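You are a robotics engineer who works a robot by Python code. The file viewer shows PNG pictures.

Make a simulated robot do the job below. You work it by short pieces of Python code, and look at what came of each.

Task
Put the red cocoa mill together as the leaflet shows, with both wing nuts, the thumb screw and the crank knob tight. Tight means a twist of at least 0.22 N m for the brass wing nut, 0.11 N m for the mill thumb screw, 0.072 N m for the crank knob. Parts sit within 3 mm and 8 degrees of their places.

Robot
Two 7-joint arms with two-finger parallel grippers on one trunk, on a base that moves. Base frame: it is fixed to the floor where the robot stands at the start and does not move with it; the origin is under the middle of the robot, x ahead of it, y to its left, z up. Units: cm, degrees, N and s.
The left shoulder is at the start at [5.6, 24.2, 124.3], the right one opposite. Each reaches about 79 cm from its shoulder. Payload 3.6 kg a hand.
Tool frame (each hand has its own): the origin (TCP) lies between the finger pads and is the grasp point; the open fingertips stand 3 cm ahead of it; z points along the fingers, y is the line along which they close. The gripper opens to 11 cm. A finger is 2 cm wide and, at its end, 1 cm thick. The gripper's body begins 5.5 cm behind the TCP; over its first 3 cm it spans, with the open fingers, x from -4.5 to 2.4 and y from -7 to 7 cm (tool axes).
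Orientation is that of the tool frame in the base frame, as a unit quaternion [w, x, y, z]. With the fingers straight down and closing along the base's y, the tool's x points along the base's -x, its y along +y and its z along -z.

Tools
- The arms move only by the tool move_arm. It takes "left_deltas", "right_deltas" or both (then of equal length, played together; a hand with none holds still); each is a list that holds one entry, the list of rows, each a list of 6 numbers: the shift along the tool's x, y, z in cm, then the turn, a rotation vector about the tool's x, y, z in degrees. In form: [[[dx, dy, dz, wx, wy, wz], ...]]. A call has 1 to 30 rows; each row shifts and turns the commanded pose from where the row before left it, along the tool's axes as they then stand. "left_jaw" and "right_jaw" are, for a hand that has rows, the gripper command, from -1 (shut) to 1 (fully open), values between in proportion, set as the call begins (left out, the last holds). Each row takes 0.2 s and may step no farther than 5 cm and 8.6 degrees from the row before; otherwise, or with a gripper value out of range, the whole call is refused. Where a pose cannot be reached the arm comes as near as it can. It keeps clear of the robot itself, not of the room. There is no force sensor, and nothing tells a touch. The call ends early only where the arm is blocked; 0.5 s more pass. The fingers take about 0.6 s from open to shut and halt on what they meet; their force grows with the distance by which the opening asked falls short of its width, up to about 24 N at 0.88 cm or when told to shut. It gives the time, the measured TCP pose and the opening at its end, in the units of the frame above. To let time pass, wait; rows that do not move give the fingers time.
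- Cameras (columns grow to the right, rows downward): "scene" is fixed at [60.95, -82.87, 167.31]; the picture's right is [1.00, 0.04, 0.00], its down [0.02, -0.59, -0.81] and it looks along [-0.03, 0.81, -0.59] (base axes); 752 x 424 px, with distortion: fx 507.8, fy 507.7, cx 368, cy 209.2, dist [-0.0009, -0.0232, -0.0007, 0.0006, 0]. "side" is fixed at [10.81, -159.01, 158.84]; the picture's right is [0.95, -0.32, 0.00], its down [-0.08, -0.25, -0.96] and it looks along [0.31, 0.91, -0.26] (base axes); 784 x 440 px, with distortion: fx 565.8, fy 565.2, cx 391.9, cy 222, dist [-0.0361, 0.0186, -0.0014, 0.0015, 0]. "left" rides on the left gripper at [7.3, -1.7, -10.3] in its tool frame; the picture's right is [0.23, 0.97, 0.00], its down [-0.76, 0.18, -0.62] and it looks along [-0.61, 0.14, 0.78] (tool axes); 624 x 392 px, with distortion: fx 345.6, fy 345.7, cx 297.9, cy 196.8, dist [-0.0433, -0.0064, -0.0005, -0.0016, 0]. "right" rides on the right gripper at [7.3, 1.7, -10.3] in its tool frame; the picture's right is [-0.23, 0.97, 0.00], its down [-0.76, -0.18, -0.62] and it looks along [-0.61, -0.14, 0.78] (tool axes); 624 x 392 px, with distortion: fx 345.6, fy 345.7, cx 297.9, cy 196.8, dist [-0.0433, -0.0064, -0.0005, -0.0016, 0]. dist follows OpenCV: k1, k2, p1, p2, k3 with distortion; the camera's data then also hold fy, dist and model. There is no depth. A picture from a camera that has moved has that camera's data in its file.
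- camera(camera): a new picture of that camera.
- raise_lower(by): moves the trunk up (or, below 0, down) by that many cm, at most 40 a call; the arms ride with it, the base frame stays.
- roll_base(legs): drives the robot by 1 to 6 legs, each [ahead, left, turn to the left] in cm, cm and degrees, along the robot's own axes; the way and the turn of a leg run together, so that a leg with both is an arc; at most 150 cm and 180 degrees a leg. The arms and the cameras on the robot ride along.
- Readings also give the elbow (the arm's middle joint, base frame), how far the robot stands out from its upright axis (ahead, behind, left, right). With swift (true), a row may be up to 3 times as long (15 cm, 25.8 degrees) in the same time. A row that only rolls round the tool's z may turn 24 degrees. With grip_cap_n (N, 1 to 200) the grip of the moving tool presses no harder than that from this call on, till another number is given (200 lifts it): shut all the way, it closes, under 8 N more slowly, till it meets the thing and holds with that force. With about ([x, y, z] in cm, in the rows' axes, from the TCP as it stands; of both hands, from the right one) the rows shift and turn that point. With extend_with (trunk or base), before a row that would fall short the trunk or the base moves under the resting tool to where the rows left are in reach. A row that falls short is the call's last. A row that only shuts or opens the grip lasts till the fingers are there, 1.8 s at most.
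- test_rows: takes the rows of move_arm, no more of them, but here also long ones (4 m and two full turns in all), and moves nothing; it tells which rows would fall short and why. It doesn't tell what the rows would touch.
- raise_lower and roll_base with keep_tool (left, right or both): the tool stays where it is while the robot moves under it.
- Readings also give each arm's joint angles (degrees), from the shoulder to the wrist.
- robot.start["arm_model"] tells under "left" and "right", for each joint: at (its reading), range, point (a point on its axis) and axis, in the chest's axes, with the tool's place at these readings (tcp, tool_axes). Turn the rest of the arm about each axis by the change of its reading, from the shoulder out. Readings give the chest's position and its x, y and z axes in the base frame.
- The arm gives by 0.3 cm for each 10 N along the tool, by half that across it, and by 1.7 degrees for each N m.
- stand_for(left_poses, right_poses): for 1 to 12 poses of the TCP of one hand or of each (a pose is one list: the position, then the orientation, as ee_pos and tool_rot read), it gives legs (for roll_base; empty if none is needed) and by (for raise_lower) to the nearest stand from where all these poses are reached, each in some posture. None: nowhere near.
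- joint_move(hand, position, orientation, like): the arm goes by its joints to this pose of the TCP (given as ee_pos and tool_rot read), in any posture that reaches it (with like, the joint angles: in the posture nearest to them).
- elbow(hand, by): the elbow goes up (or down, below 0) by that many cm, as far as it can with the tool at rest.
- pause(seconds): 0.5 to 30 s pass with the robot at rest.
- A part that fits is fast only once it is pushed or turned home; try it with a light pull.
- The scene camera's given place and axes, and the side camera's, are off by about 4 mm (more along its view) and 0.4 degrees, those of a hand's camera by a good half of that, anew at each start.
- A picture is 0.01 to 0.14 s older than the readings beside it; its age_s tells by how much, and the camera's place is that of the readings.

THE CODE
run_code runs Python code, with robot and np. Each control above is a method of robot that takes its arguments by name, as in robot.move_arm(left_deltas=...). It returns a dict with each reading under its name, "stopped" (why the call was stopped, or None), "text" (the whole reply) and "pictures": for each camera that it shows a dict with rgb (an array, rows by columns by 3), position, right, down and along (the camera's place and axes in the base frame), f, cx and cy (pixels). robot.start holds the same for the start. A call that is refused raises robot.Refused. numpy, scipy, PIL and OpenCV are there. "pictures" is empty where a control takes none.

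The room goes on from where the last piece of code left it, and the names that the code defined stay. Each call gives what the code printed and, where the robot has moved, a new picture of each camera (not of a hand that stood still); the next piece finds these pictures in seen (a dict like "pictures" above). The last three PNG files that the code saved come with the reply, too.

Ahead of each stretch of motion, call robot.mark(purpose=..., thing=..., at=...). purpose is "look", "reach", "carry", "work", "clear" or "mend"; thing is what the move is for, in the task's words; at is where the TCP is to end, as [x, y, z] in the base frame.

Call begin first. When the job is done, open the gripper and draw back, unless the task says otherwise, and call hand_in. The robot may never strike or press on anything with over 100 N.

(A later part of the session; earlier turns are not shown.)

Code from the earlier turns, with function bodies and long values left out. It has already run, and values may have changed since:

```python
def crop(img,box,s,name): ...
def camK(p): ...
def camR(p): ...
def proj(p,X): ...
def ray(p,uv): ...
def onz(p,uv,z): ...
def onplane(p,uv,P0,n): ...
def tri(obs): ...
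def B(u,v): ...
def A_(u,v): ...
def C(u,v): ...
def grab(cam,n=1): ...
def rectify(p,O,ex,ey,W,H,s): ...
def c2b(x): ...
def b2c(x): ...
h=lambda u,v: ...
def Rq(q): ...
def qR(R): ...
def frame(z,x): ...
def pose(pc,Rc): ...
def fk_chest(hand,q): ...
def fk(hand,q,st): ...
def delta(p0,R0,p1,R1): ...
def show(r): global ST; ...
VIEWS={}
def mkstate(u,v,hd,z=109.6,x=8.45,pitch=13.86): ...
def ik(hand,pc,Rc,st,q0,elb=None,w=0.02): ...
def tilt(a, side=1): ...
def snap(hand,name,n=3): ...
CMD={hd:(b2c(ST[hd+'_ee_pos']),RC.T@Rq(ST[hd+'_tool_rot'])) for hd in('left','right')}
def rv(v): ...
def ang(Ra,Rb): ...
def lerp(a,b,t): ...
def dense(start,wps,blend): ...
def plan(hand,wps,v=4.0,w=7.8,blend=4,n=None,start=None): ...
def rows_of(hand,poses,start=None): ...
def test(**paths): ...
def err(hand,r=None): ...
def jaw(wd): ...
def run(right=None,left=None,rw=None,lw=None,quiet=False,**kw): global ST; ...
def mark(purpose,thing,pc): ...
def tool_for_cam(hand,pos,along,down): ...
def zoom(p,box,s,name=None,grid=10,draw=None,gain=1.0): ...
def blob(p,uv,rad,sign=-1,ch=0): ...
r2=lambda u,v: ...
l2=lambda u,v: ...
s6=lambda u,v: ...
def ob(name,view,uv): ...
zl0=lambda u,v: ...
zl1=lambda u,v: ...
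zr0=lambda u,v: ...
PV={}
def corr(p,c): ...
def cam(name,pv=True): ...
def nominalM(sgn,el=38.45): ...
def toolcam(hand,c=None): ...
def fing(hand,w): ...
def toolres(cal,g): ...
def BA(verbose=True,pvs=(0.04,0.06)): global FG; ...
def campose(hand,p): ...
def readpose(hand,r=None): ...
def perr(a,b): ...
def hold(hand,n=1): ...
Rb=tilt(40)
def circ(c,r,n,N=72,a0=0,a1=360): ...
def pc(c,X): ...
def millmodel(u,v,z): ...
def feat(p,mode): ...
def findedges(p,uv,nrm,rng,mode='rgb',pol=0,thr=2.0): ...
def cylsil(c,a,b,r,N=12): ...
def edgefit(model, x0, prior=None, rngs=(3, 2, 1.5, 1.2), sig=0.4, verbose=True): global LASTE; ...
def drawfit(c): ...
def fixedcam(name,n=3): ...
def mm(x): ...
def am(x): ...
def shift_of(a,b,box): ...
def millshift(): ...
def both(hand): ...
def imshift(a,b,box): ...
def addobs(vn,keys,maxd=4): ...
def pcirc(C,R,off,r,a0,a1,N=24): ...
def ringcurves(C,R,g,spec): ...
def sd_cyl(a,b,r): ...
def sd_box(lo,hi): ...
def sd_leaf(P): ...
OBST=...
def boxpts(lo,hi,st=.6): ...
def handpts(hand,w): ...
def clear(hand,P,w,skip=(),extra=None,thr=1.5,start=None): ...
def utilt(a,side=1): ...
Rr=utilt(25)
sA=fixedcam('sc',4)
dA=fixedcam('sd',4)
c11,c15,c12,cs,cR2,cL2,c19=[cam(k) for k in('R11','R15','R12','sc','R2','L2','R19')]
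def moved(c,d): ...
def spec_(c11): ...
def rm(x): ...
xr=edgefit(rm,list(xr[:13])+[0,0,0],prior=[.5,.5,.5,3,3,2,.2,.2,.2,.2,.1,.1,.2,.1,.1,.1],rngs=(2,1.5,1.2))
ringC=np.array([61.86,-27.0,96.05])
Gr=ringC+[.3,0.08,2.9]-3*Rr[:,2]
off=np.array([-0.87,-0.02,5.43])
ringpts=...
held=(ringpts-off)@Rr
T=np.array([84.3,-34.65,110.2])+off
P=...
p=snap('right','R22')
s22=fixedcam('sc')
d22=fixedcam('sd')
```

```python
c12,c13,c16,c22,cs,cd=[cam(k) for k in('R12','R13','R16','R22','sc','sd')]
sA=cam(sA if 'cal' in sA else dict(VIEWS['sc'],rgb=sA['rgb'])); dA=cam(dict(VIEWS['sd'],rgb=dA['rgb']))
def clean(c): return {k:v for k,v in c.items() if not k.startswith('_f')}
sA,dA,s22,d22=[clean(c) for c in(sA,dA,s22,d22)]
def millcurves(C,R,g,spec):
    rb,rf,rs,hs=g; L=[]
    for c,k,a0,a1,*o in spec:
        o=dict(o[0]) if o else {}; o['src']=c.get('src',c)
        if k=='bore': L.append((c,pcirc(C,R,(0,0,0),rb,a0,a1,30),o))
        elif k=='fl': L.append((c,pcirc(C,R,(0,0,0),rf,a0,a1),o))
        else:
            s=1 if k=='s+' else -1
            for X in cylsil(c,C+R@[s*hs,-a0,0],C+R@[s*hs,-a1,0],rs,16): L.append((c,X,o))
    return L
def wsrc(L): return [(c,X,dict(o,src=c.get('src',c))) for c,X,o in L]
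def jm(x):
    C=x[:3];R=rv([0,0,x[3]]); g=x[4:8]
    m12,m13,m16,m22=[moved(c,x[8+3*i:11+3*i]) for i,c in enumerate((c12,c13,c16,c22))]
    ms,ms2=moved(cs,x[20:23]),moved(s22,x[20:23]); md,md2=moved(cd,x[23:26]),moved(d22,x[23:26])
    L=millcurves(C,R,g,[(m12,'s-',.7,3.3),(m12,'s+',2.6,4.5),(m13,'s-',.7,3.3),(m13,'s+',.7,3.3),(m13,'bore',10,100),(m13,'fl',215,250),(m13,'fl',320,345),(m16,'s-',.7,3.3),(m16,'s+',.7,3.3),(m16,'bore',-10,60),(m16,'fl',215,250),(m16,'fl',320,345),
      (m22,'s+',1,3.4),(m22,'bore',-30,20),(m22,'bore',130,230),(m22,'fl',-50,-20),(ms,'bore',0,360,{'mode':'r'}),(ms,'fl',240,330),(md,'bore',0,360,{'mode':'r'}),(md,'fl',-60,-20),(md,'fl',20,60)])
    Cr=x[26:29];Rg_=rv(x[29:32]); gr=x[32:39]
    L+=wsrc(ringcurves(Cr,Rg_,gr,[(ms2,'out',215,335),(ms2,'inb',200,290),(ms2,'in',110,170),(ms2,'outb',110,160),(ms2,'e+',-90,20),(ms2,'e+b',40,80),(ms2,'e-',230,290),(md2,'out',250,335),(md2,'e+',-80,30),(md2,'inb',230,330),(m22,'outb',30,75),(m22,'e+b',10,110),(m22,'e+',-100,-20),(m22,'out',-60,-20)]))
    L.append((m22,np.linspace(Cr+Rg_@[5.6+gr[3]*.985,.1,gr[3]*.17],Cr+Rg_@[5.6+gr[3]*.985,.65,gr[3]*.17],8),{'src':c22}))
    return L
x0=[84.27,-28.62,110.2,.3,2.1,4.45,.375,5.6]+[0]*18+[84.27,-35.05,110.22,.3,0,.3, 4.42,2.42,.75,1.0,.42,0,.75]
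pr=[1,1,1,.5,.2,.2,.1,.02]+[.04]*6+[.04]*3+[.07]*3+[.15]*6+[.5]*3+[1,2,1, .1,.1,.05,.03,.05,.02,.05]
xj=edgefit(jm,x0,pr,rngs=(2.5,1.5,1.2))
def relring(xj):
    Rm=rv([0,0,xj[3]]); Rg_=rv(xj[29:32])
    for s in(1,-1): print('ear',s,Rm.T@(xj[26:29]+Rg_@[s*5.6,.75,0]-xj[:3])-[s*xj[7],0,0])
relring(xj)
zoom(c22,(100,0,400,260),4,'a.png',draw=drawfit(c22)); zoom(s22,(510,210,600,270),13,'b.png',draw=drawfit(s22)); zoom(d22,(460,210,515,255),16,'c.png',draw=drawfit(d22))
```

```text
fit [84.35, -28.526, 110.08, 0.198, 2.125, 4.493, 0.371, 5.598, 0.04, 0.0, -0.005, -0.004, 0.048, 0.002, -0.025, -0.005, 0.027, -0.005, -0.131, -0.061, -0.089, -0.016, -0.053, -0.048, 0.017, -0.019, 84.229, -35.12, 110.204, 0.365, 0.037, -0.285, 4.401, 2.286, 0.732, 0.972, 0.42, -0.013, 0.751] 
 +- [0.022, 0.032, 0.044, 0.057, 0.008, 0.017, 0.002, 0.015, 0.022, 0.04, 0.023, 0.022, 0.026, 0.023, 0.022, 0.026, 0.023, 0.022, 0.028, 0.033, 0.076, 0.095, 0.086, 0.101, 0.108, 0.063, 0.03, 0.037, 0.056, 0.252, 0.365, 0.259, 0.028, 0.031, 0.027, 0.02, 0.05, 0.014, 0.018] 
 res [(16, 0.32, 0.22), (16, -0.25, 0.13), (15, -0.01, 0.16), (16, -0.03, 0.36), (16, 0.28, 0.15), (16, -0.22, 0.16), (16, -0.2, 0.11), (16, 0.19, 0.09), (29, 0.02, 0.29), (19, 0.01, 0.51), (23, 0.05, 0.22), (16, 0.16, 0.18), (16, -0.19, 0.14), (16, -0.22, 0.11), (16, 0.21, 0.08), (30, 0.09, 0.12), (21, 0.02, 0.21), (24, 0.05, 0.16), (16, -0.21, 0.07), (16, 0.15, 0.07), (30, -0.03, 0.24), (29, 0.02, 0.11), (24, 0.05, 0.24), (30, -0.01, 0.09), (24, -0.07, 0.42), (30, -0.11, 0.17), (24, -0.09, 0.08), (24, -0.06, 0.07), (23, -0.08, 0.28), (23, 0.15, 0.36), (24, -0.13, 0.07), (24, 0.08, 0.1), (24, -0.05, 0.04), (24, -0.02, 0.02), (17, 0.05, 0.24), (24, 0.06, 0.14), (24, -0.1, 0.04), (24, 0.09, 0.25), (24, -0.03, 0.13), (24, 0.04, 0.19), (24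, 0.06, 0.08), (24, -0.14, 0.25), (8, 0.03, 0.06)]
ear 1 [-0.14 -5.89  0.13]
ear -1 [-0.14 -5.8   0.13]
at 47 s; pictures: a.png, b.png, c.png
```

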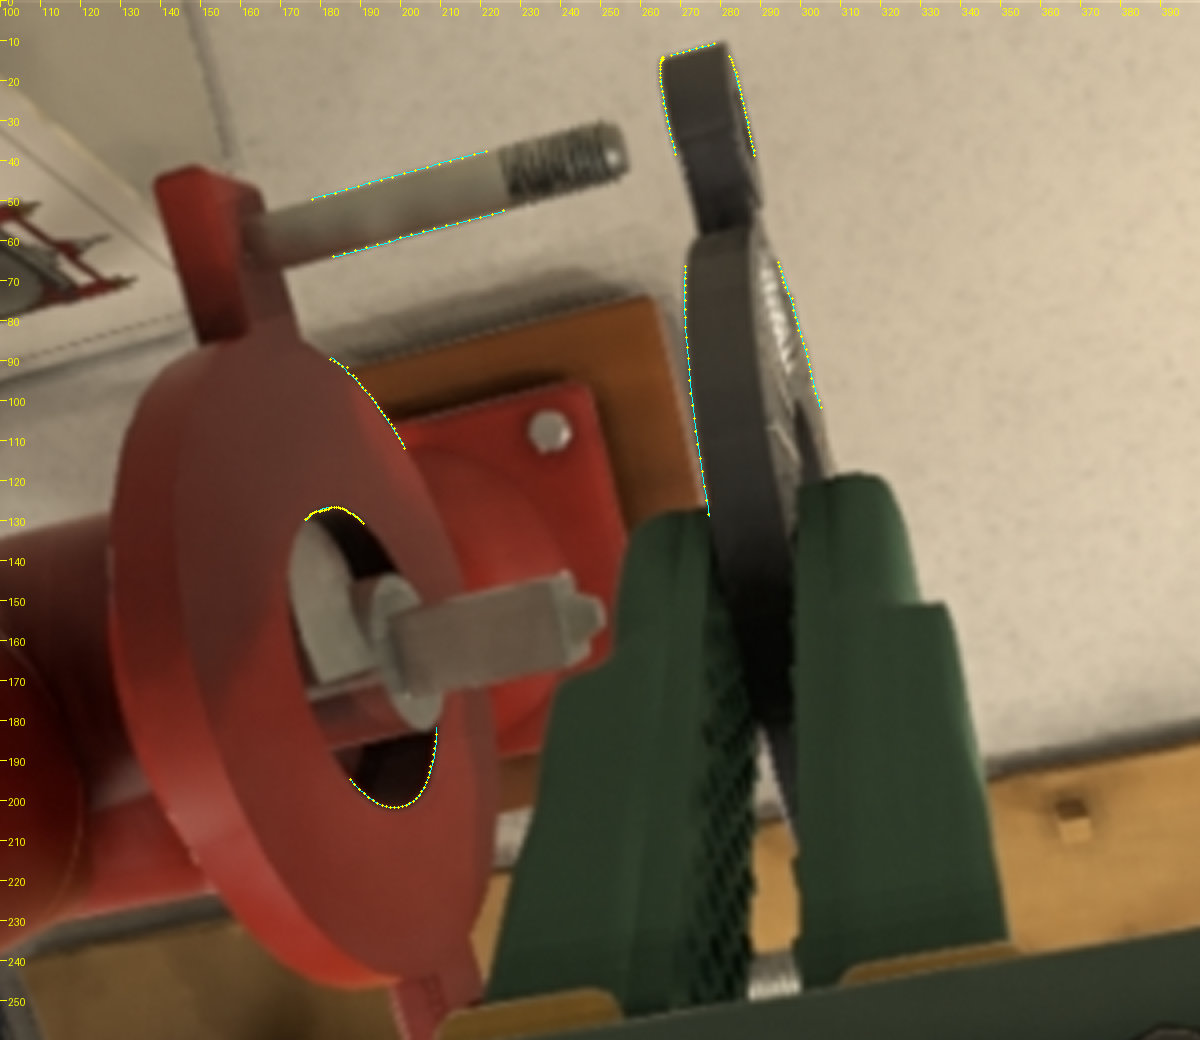

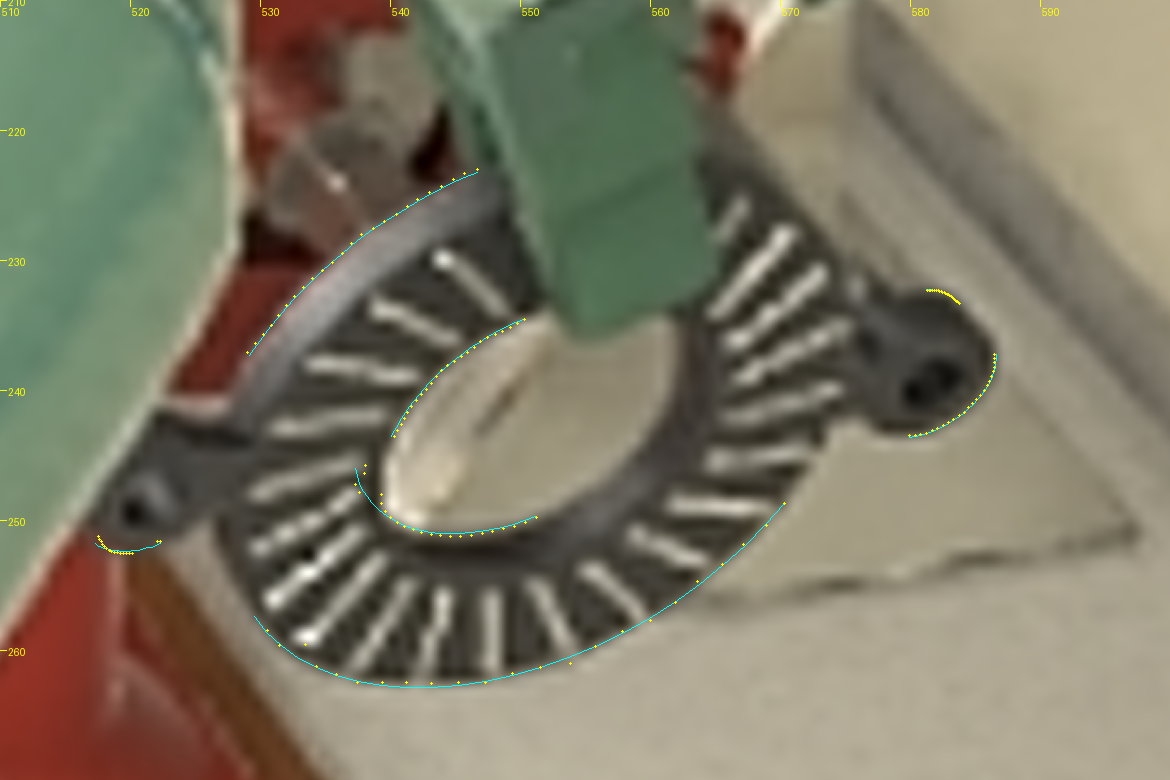

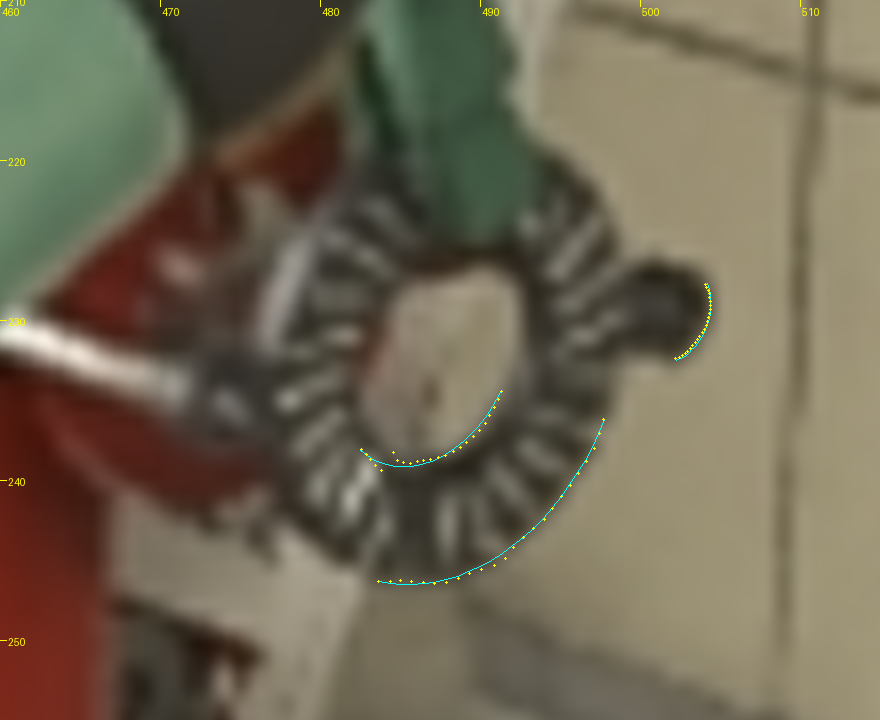

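```python
def step(hand,d,rot=(0,0,0),v=.6,about=None,**kw):
    p_,R_=CMD[hand]; Rn=rv(rot)@R_; pn=p_+np.array(d,float)
    if about is not None: pn=pn+(rv(rot)@(p_-about)-(p_-about))
    return run(**{hand:plan(hand,[(pn,Rn)],v=v)},**kw)
r=step('right',[.11,.45,-.11],(-.15,0,.2))
p=snap('right','R23'); c22=cam('R23'); s22=fixedcam('sc'); d22=fixedcam('sd')
x0=xj.copy(); x0[17:20]=0; x0[26:29]+=[.11,.45,-.11]; x0[8:17]=0; x0[20:26]=0
xj=edgefit(jm,x0,pr,rngs=(3,2,1.5,1.2),verbose=False); print(xj[:8],xj[17:20],xj[26:]); relring(xj)
zoom(c22,(200,0,320,80),10,'a.png',draw=drawfit(c22))
```

```text
right t 48.0 tcp [ 83.56 -34.37 115.49] err [ 0.02 -0.15 -0.03] [ 0.35 -0.04 -0.07] w 0.71 q [140.6, 6.3, -105.8, 63.7, -103.1, 98.7, 24.1] elb [ 57.05 -56.32 127.44]
[ 84.35 -28.55 110.09   0.21   2.13   4.49   0.37   5.6 ] [ 0.03 -0.02 -0.15] [ 84.42 -34.64 110.14   0.21  -0.14  -0.3    4.41   2.26   0.71   0.96   0.42  -0.03   0.74]
ear 1 [ 0.06 -5.39  0.06]
ear -1 [ 0.06 -5.29  0.03]
at 48 s; pictures: scene, right, side, a.png
```

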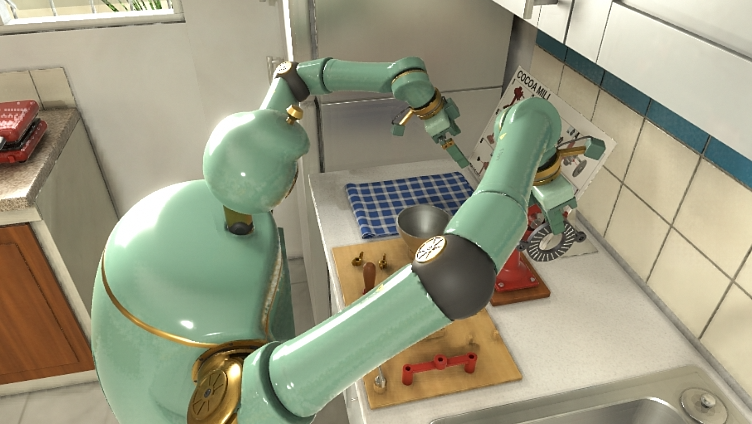

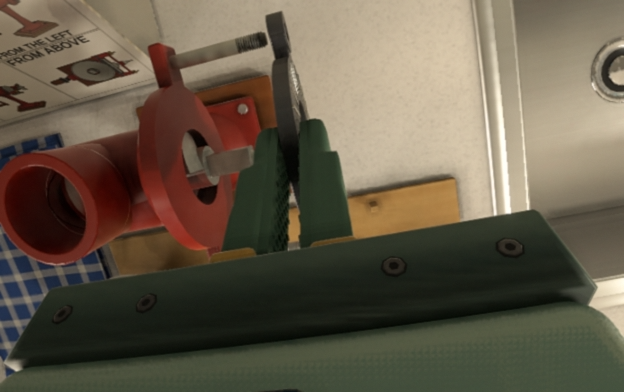

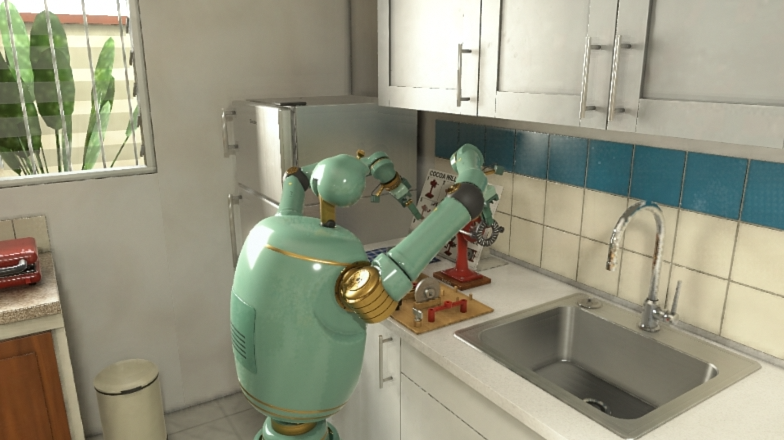

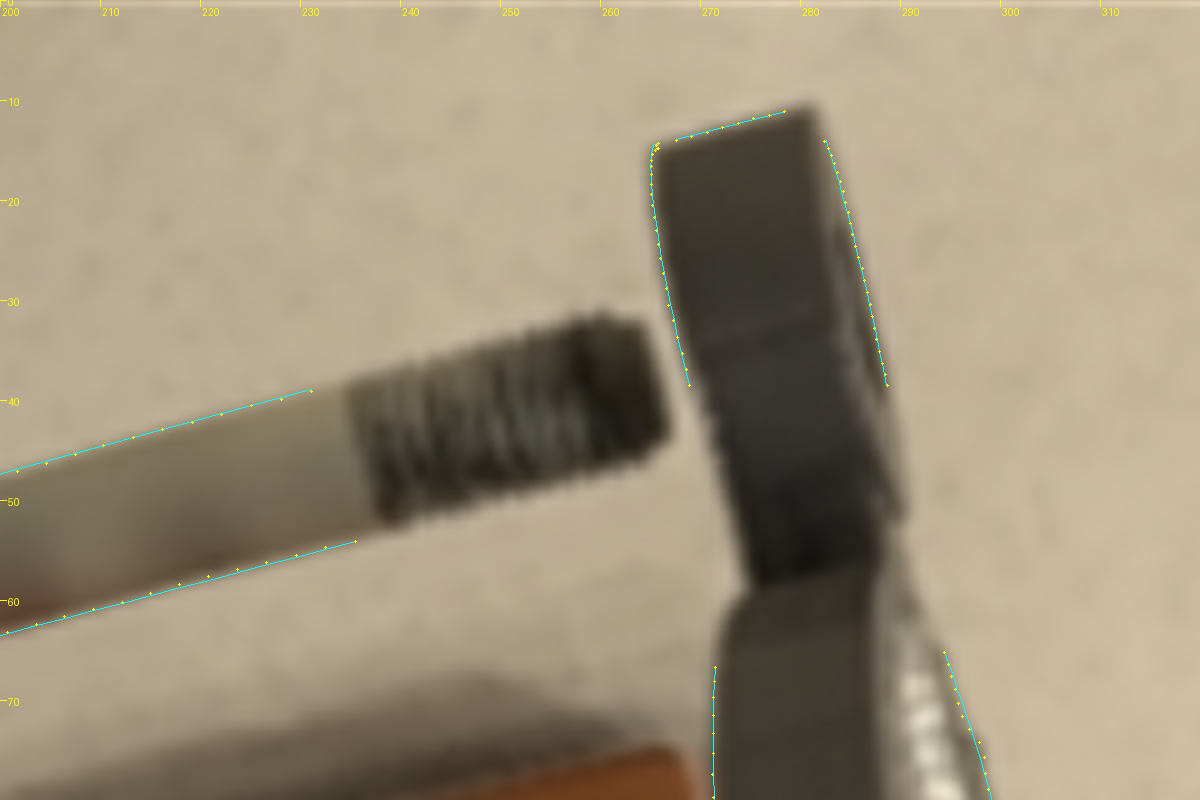

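```python
r=step('right',[-.05,.9,-.04],v=.35); print(both('right'))
p=snap('right','R24'); zoom(p,(200,0,320,80),10,'a.png'); print(imshift(VIEWS['R23'],p,(272,8,292,30)))
s_=grab('scene',2); zoom(s_,(500,200,600,270),12,'b.png')
```

```text
right t 49.3 tcp [ 83.61 -33.26 115.57] err [0.12 0.06 0.09] [ 0.46 -0.06 -0.04] w 0.71 q [140.5, 4.6, -105.7, 62.1, -103.0, 99.0, 24.1] elb [ 56.96 -55.06 127.37]
[ 0.05  0.06  0.14  0.49 -0.03 -0.03]
(array([-0.09,  0.02], dtype=float32), 0.999)
at 49 s; pictures: scene, right, side, a.png, b.png
```

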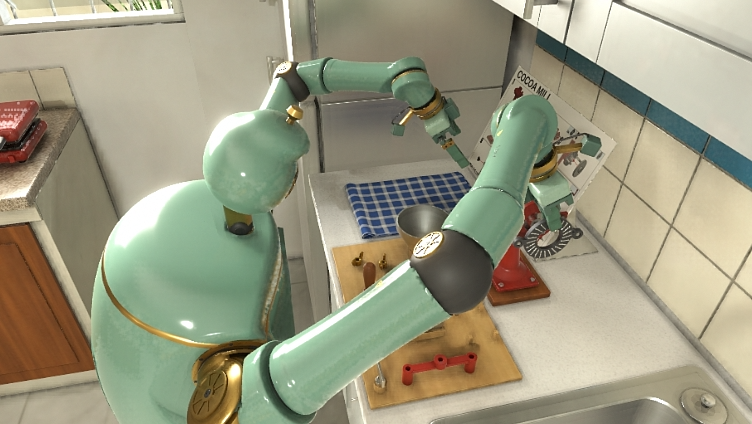

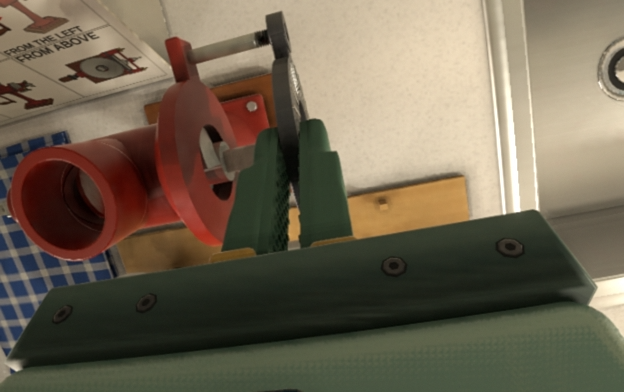

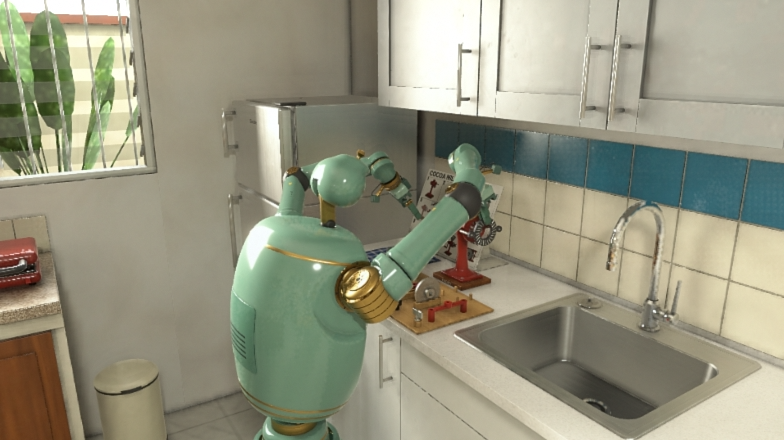

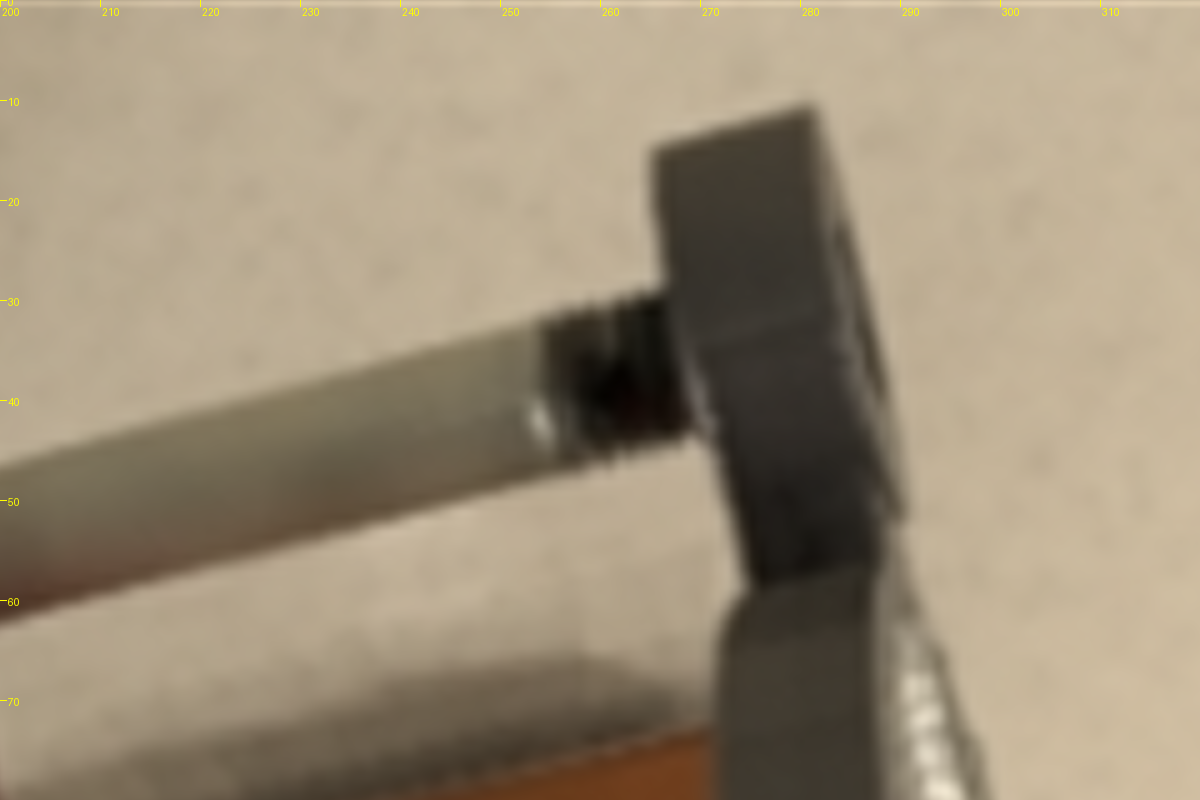

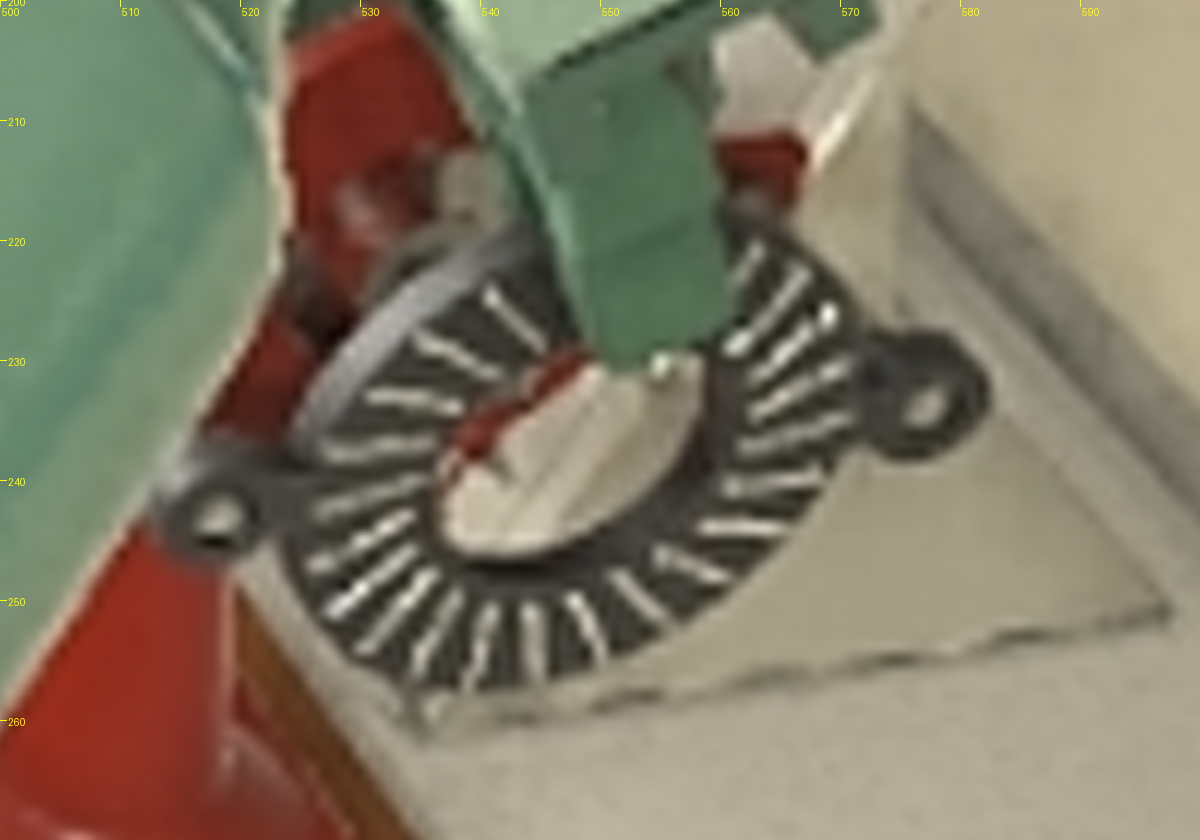

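```python
MU,MV,MZ=84.33,-28.55,110.1
p0_=CMD['right'][0]
r=run(right=plan('right',[(np.array([p0_[0]-.02,-31.2,p0_[2]]),CMD['right'][1])],v=.7)); print(both('right'))
p=snap('right','R25'); zoom(p,(180,0,400,200),5,'a.png'); print(imshift(VIEWS['R23'],p,(272,8,292,30)))
for k in('ring','ringears'): OBST.pop(k)
OBST['ringon']=sd_cyl([MU,-31.6,MZ],[MU,-30.8,MZ],4.5); OBST['ringonears']=sd_box([MU-6.6,-31.6,MZ-1],[MU+6.6,-30.8,MZ+1])
Pa=CMD['right'][0]; Ra_=CMD['right'][1]
PushP=np.array([MU,-35.3,MZ+1.66])
P=hold('right')+plan('right',[(Pa-3.6*Ra_[:,2],Ra_),(np.array([83.5,-37,117.5]),lerp((Pa,Ra_),(Pa,Rb),.45)[1]),(PushP+[0,-1.5,1],Rb),(PushP,Rb)],blend=2.5)
clear('right',P[:5],1.5); clear('right',P[5:],5.0,start=P[4]); test(right=P)
```

```text
right t 50.7 tcp [ 83.45 -31.13 115.55] err [-0.02  0.07  0.07] [ 0.35 -0.04 -0.07] w 0.71 q [140.1, 0.5, -105.6, 57.6, -102.7, 99.8, 23.6] elb [ 56.96 -52.73 126.97]
[ 0.05  0.03  0.08  0.38 -0.02 -0.11]
(array([-0.28, -0.41], dtype=float32), 0.889)
clear {('finger', 'barrel'): (0.75, 0.0), ('finger', 'flange'): (0.05, 0.5), ('finger', 'ears'): (1.49, 0.0), ('finger', 'ringon'): (0.23, 2.0), ('finger', 'ringonears'): (1.28, 0.0)}
clear {('finger', 'ringon'): (0.85, 0.0), ('finger', 'stud1'): (1.31, 10.5), ('finger', 'stud2'): (1.21, 10.5), ('finger', 'ringonears'): (1.01, 10.5)}
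{'right': 16} every row is in reach
at 51 s; pictures: scene, right, side, a.png
```

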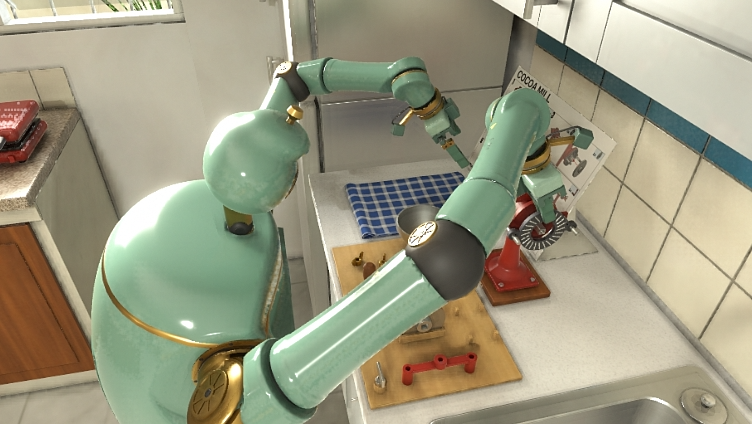

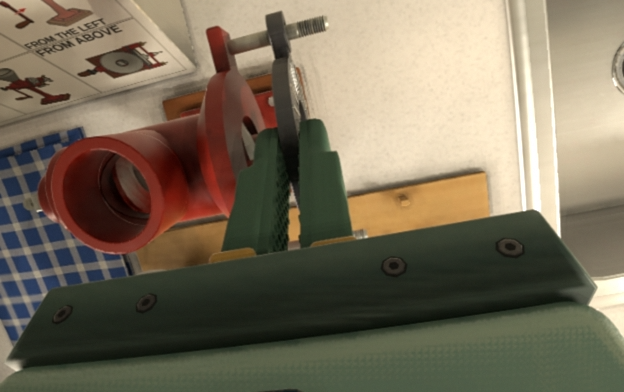

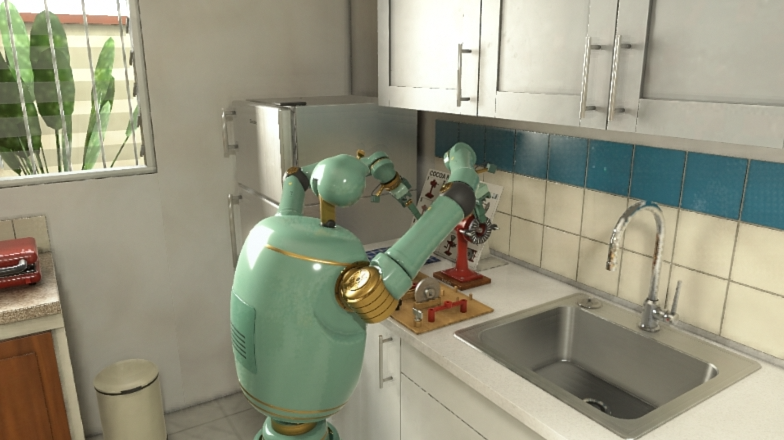

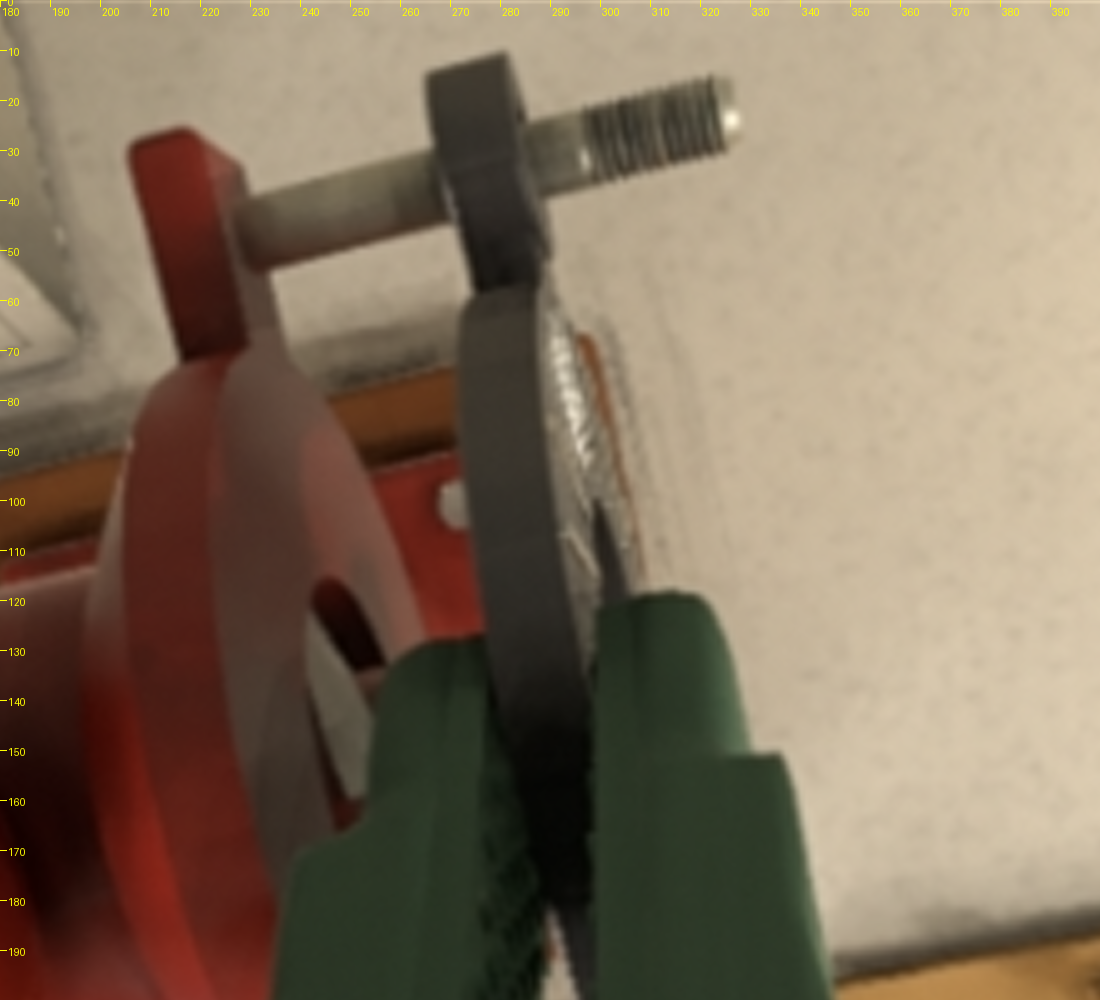

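```python
mark('reach','fixed grinding ring',PushP)
r=run(right=hold('right')+plan('right',[(Pa-3.4*Ra_[:,2]+[0,-.05,0],Ra_)],v=2.5),rw=1.4)
P=plan('right',[(np.array([83.0,-37,118]),lerp((Pa,Ra_),(Pa,Rb),.45)[1]),(PushP+[0,-1.5,1],Rb),(PushP,Rb)],blend=2.5)
clear('right',P,5.2)
r=run(right=P,rw=5.2); print(both('right'))
p=snap('right','R26'); zoom(p,(100,0,480,260),4,'a.png')
```

```text
right t 52.2 tcp [ 82.02 -31.17 118.62] err [-0.01  0.07  0.06] [ 0.38 -0.05 -0.18] w 1.43 q [143.7, 0.5, -105.1, 57.2, -101.5, 103.4, 21.3] elb [ 55.65 -52.78 128.7 ]
clear {('finger', 'flange'): (1.09, 0.0), ('finger', 'ringon'): (1.01, 13.5), ('finger', 'stud2'): (1.14, 13.5), ('finger', 'stud1'): (1.23, 13.5), ('finger', 'ringonears'): (1.01, 13.5)}
right t 55.4 tcp [ 84.2  -35.34 111.68] err [-0.13 -0.04 -0.08] [ 0.17 -0.04  0.03] w 5.25 q [120.4, 18.2, -87.0, 55.2, -79.3, 95.2, -79.1] elb [ 60.71 -62.52 118.18]
[-0.11 -0.12 -0.09  0.17 -0.08  0.02]
at 55 s; pictures: scene, right, side, a.png
```

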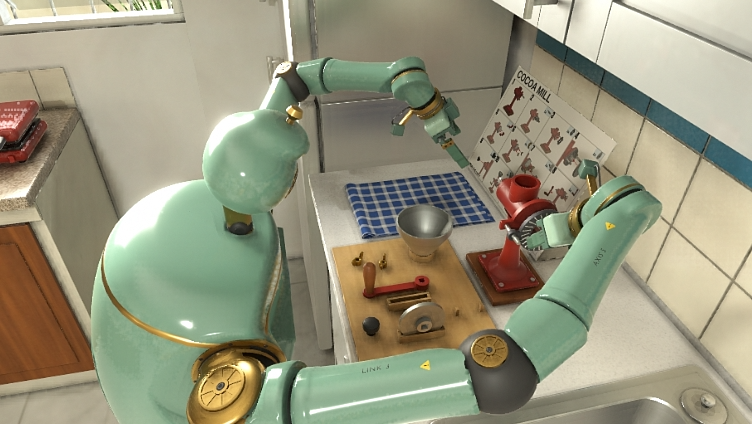

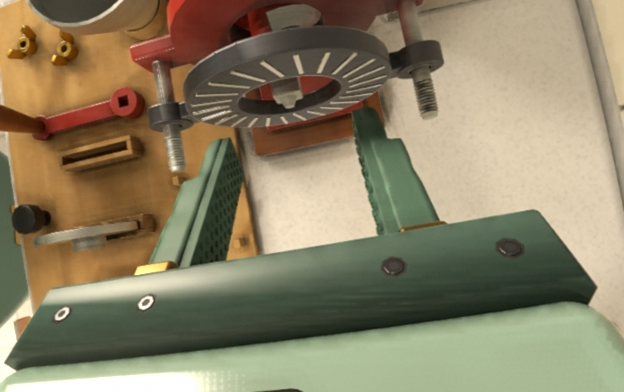

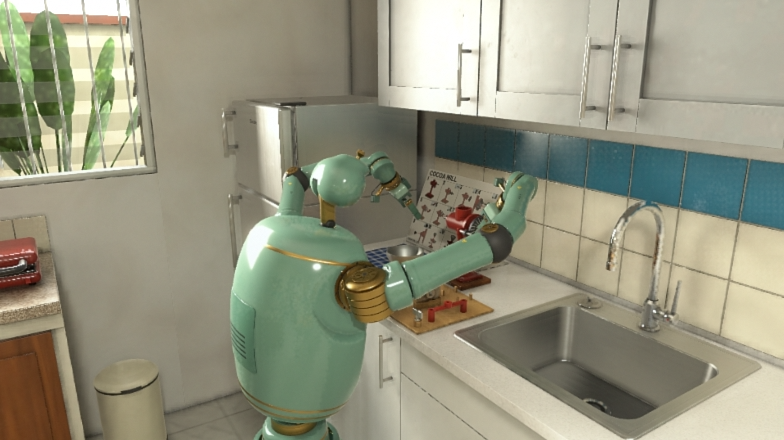

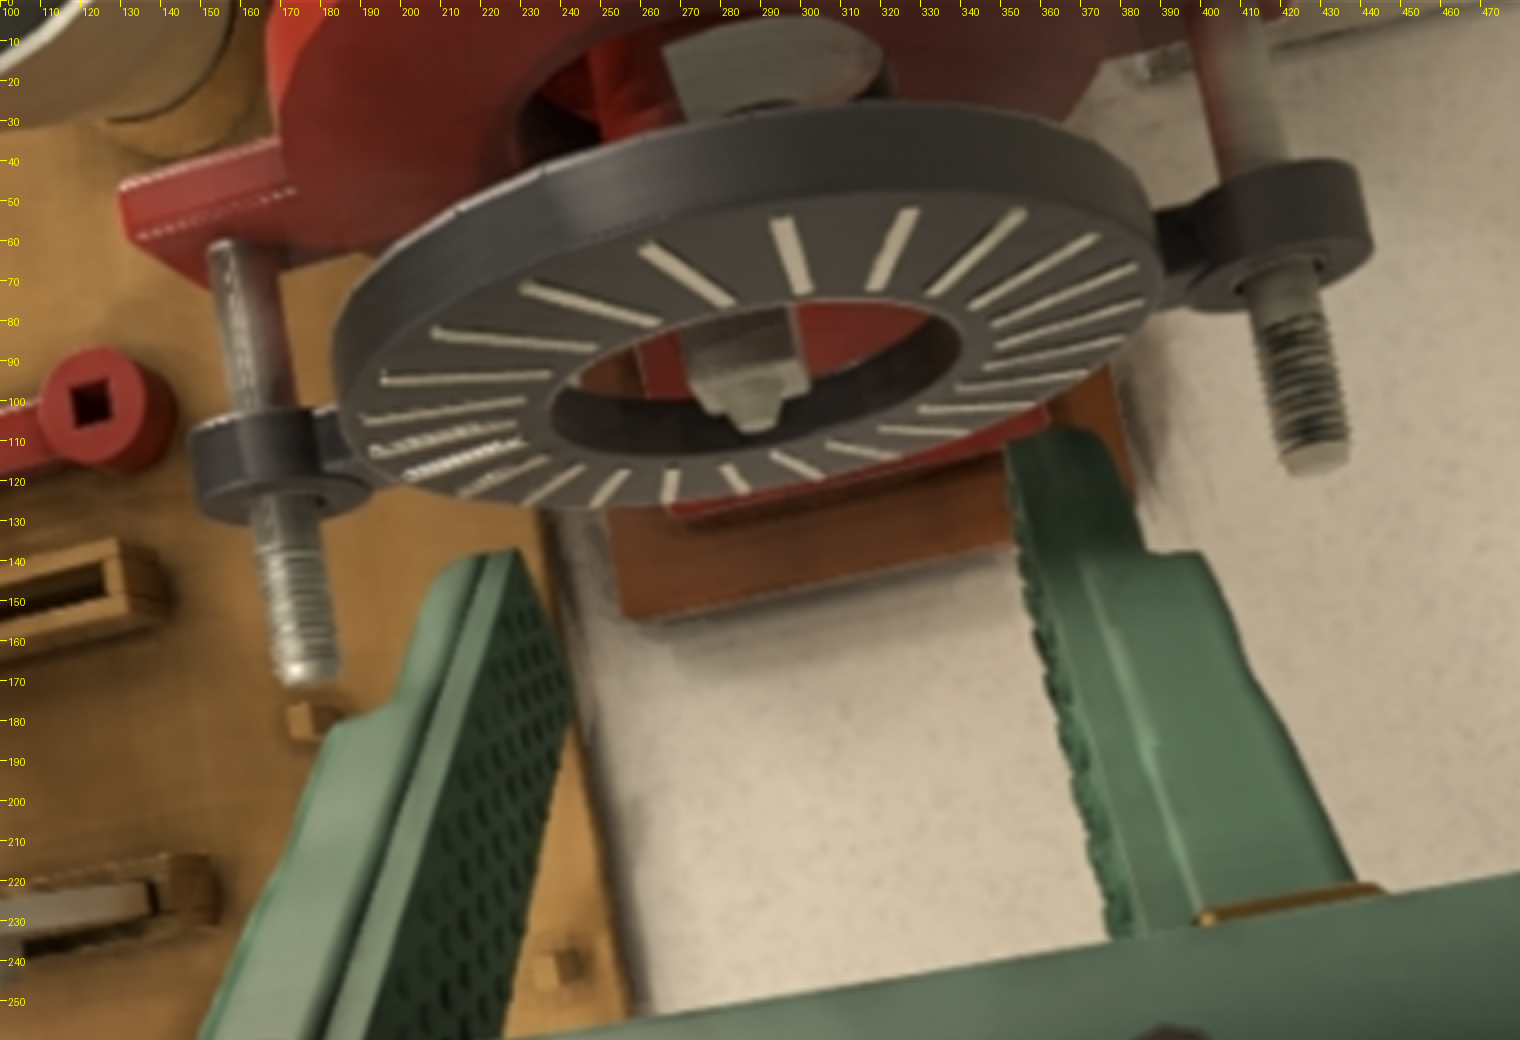

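```python
mark('work','fixed grinding ring',[MU+.05,-31.7,MZ+1.7])
r=run(right=plan('right',[(np.array([MU+.08,-32.4,MZ+1.72]),Rb)],v=.8)); print(both('right'))
r=run(right=plan('right',[(np.array([MU+.08,-31.55,MZ+1.72]),Rb)],v=.5)); print(both('right'))
p=snap('right','R27'); zoom(p,(100,0,480,260),4,'a.png'); s_=grab('scene',2); zoom(s_,(490,180,590,260),11,'b.png')
```

```text
right t 57.1 tcp [ 84.19 -32.45 111.97] err [-0.22 -0.05  0.15] [ 0.17 -0.04  0.03] w 5.25 q [120.7, 13.7, -86.8, 51.8, -79.4, 94.5, -77.7] elb [ 60.91 -59.92 118.14]
[-0.16  0.02  0.2   0.11 -0.11 -0.04]
right t 58.0 tcp [ 84.45 -32.   111.94] err [ 0.04 -0.45  0.12] [ 0.04 -0.23 -0.13] w 5.24 q [120.6, 12.4, -86.9, 50.3, -79.5, 94.7, -78.1] elb [ 60.88 -59.39 118.53]
[ 0.05 -0.49  0.15 -0.03 -0.21 -0.12]
at 58 s; pictures: scene, right, side, a.png, b.png
```

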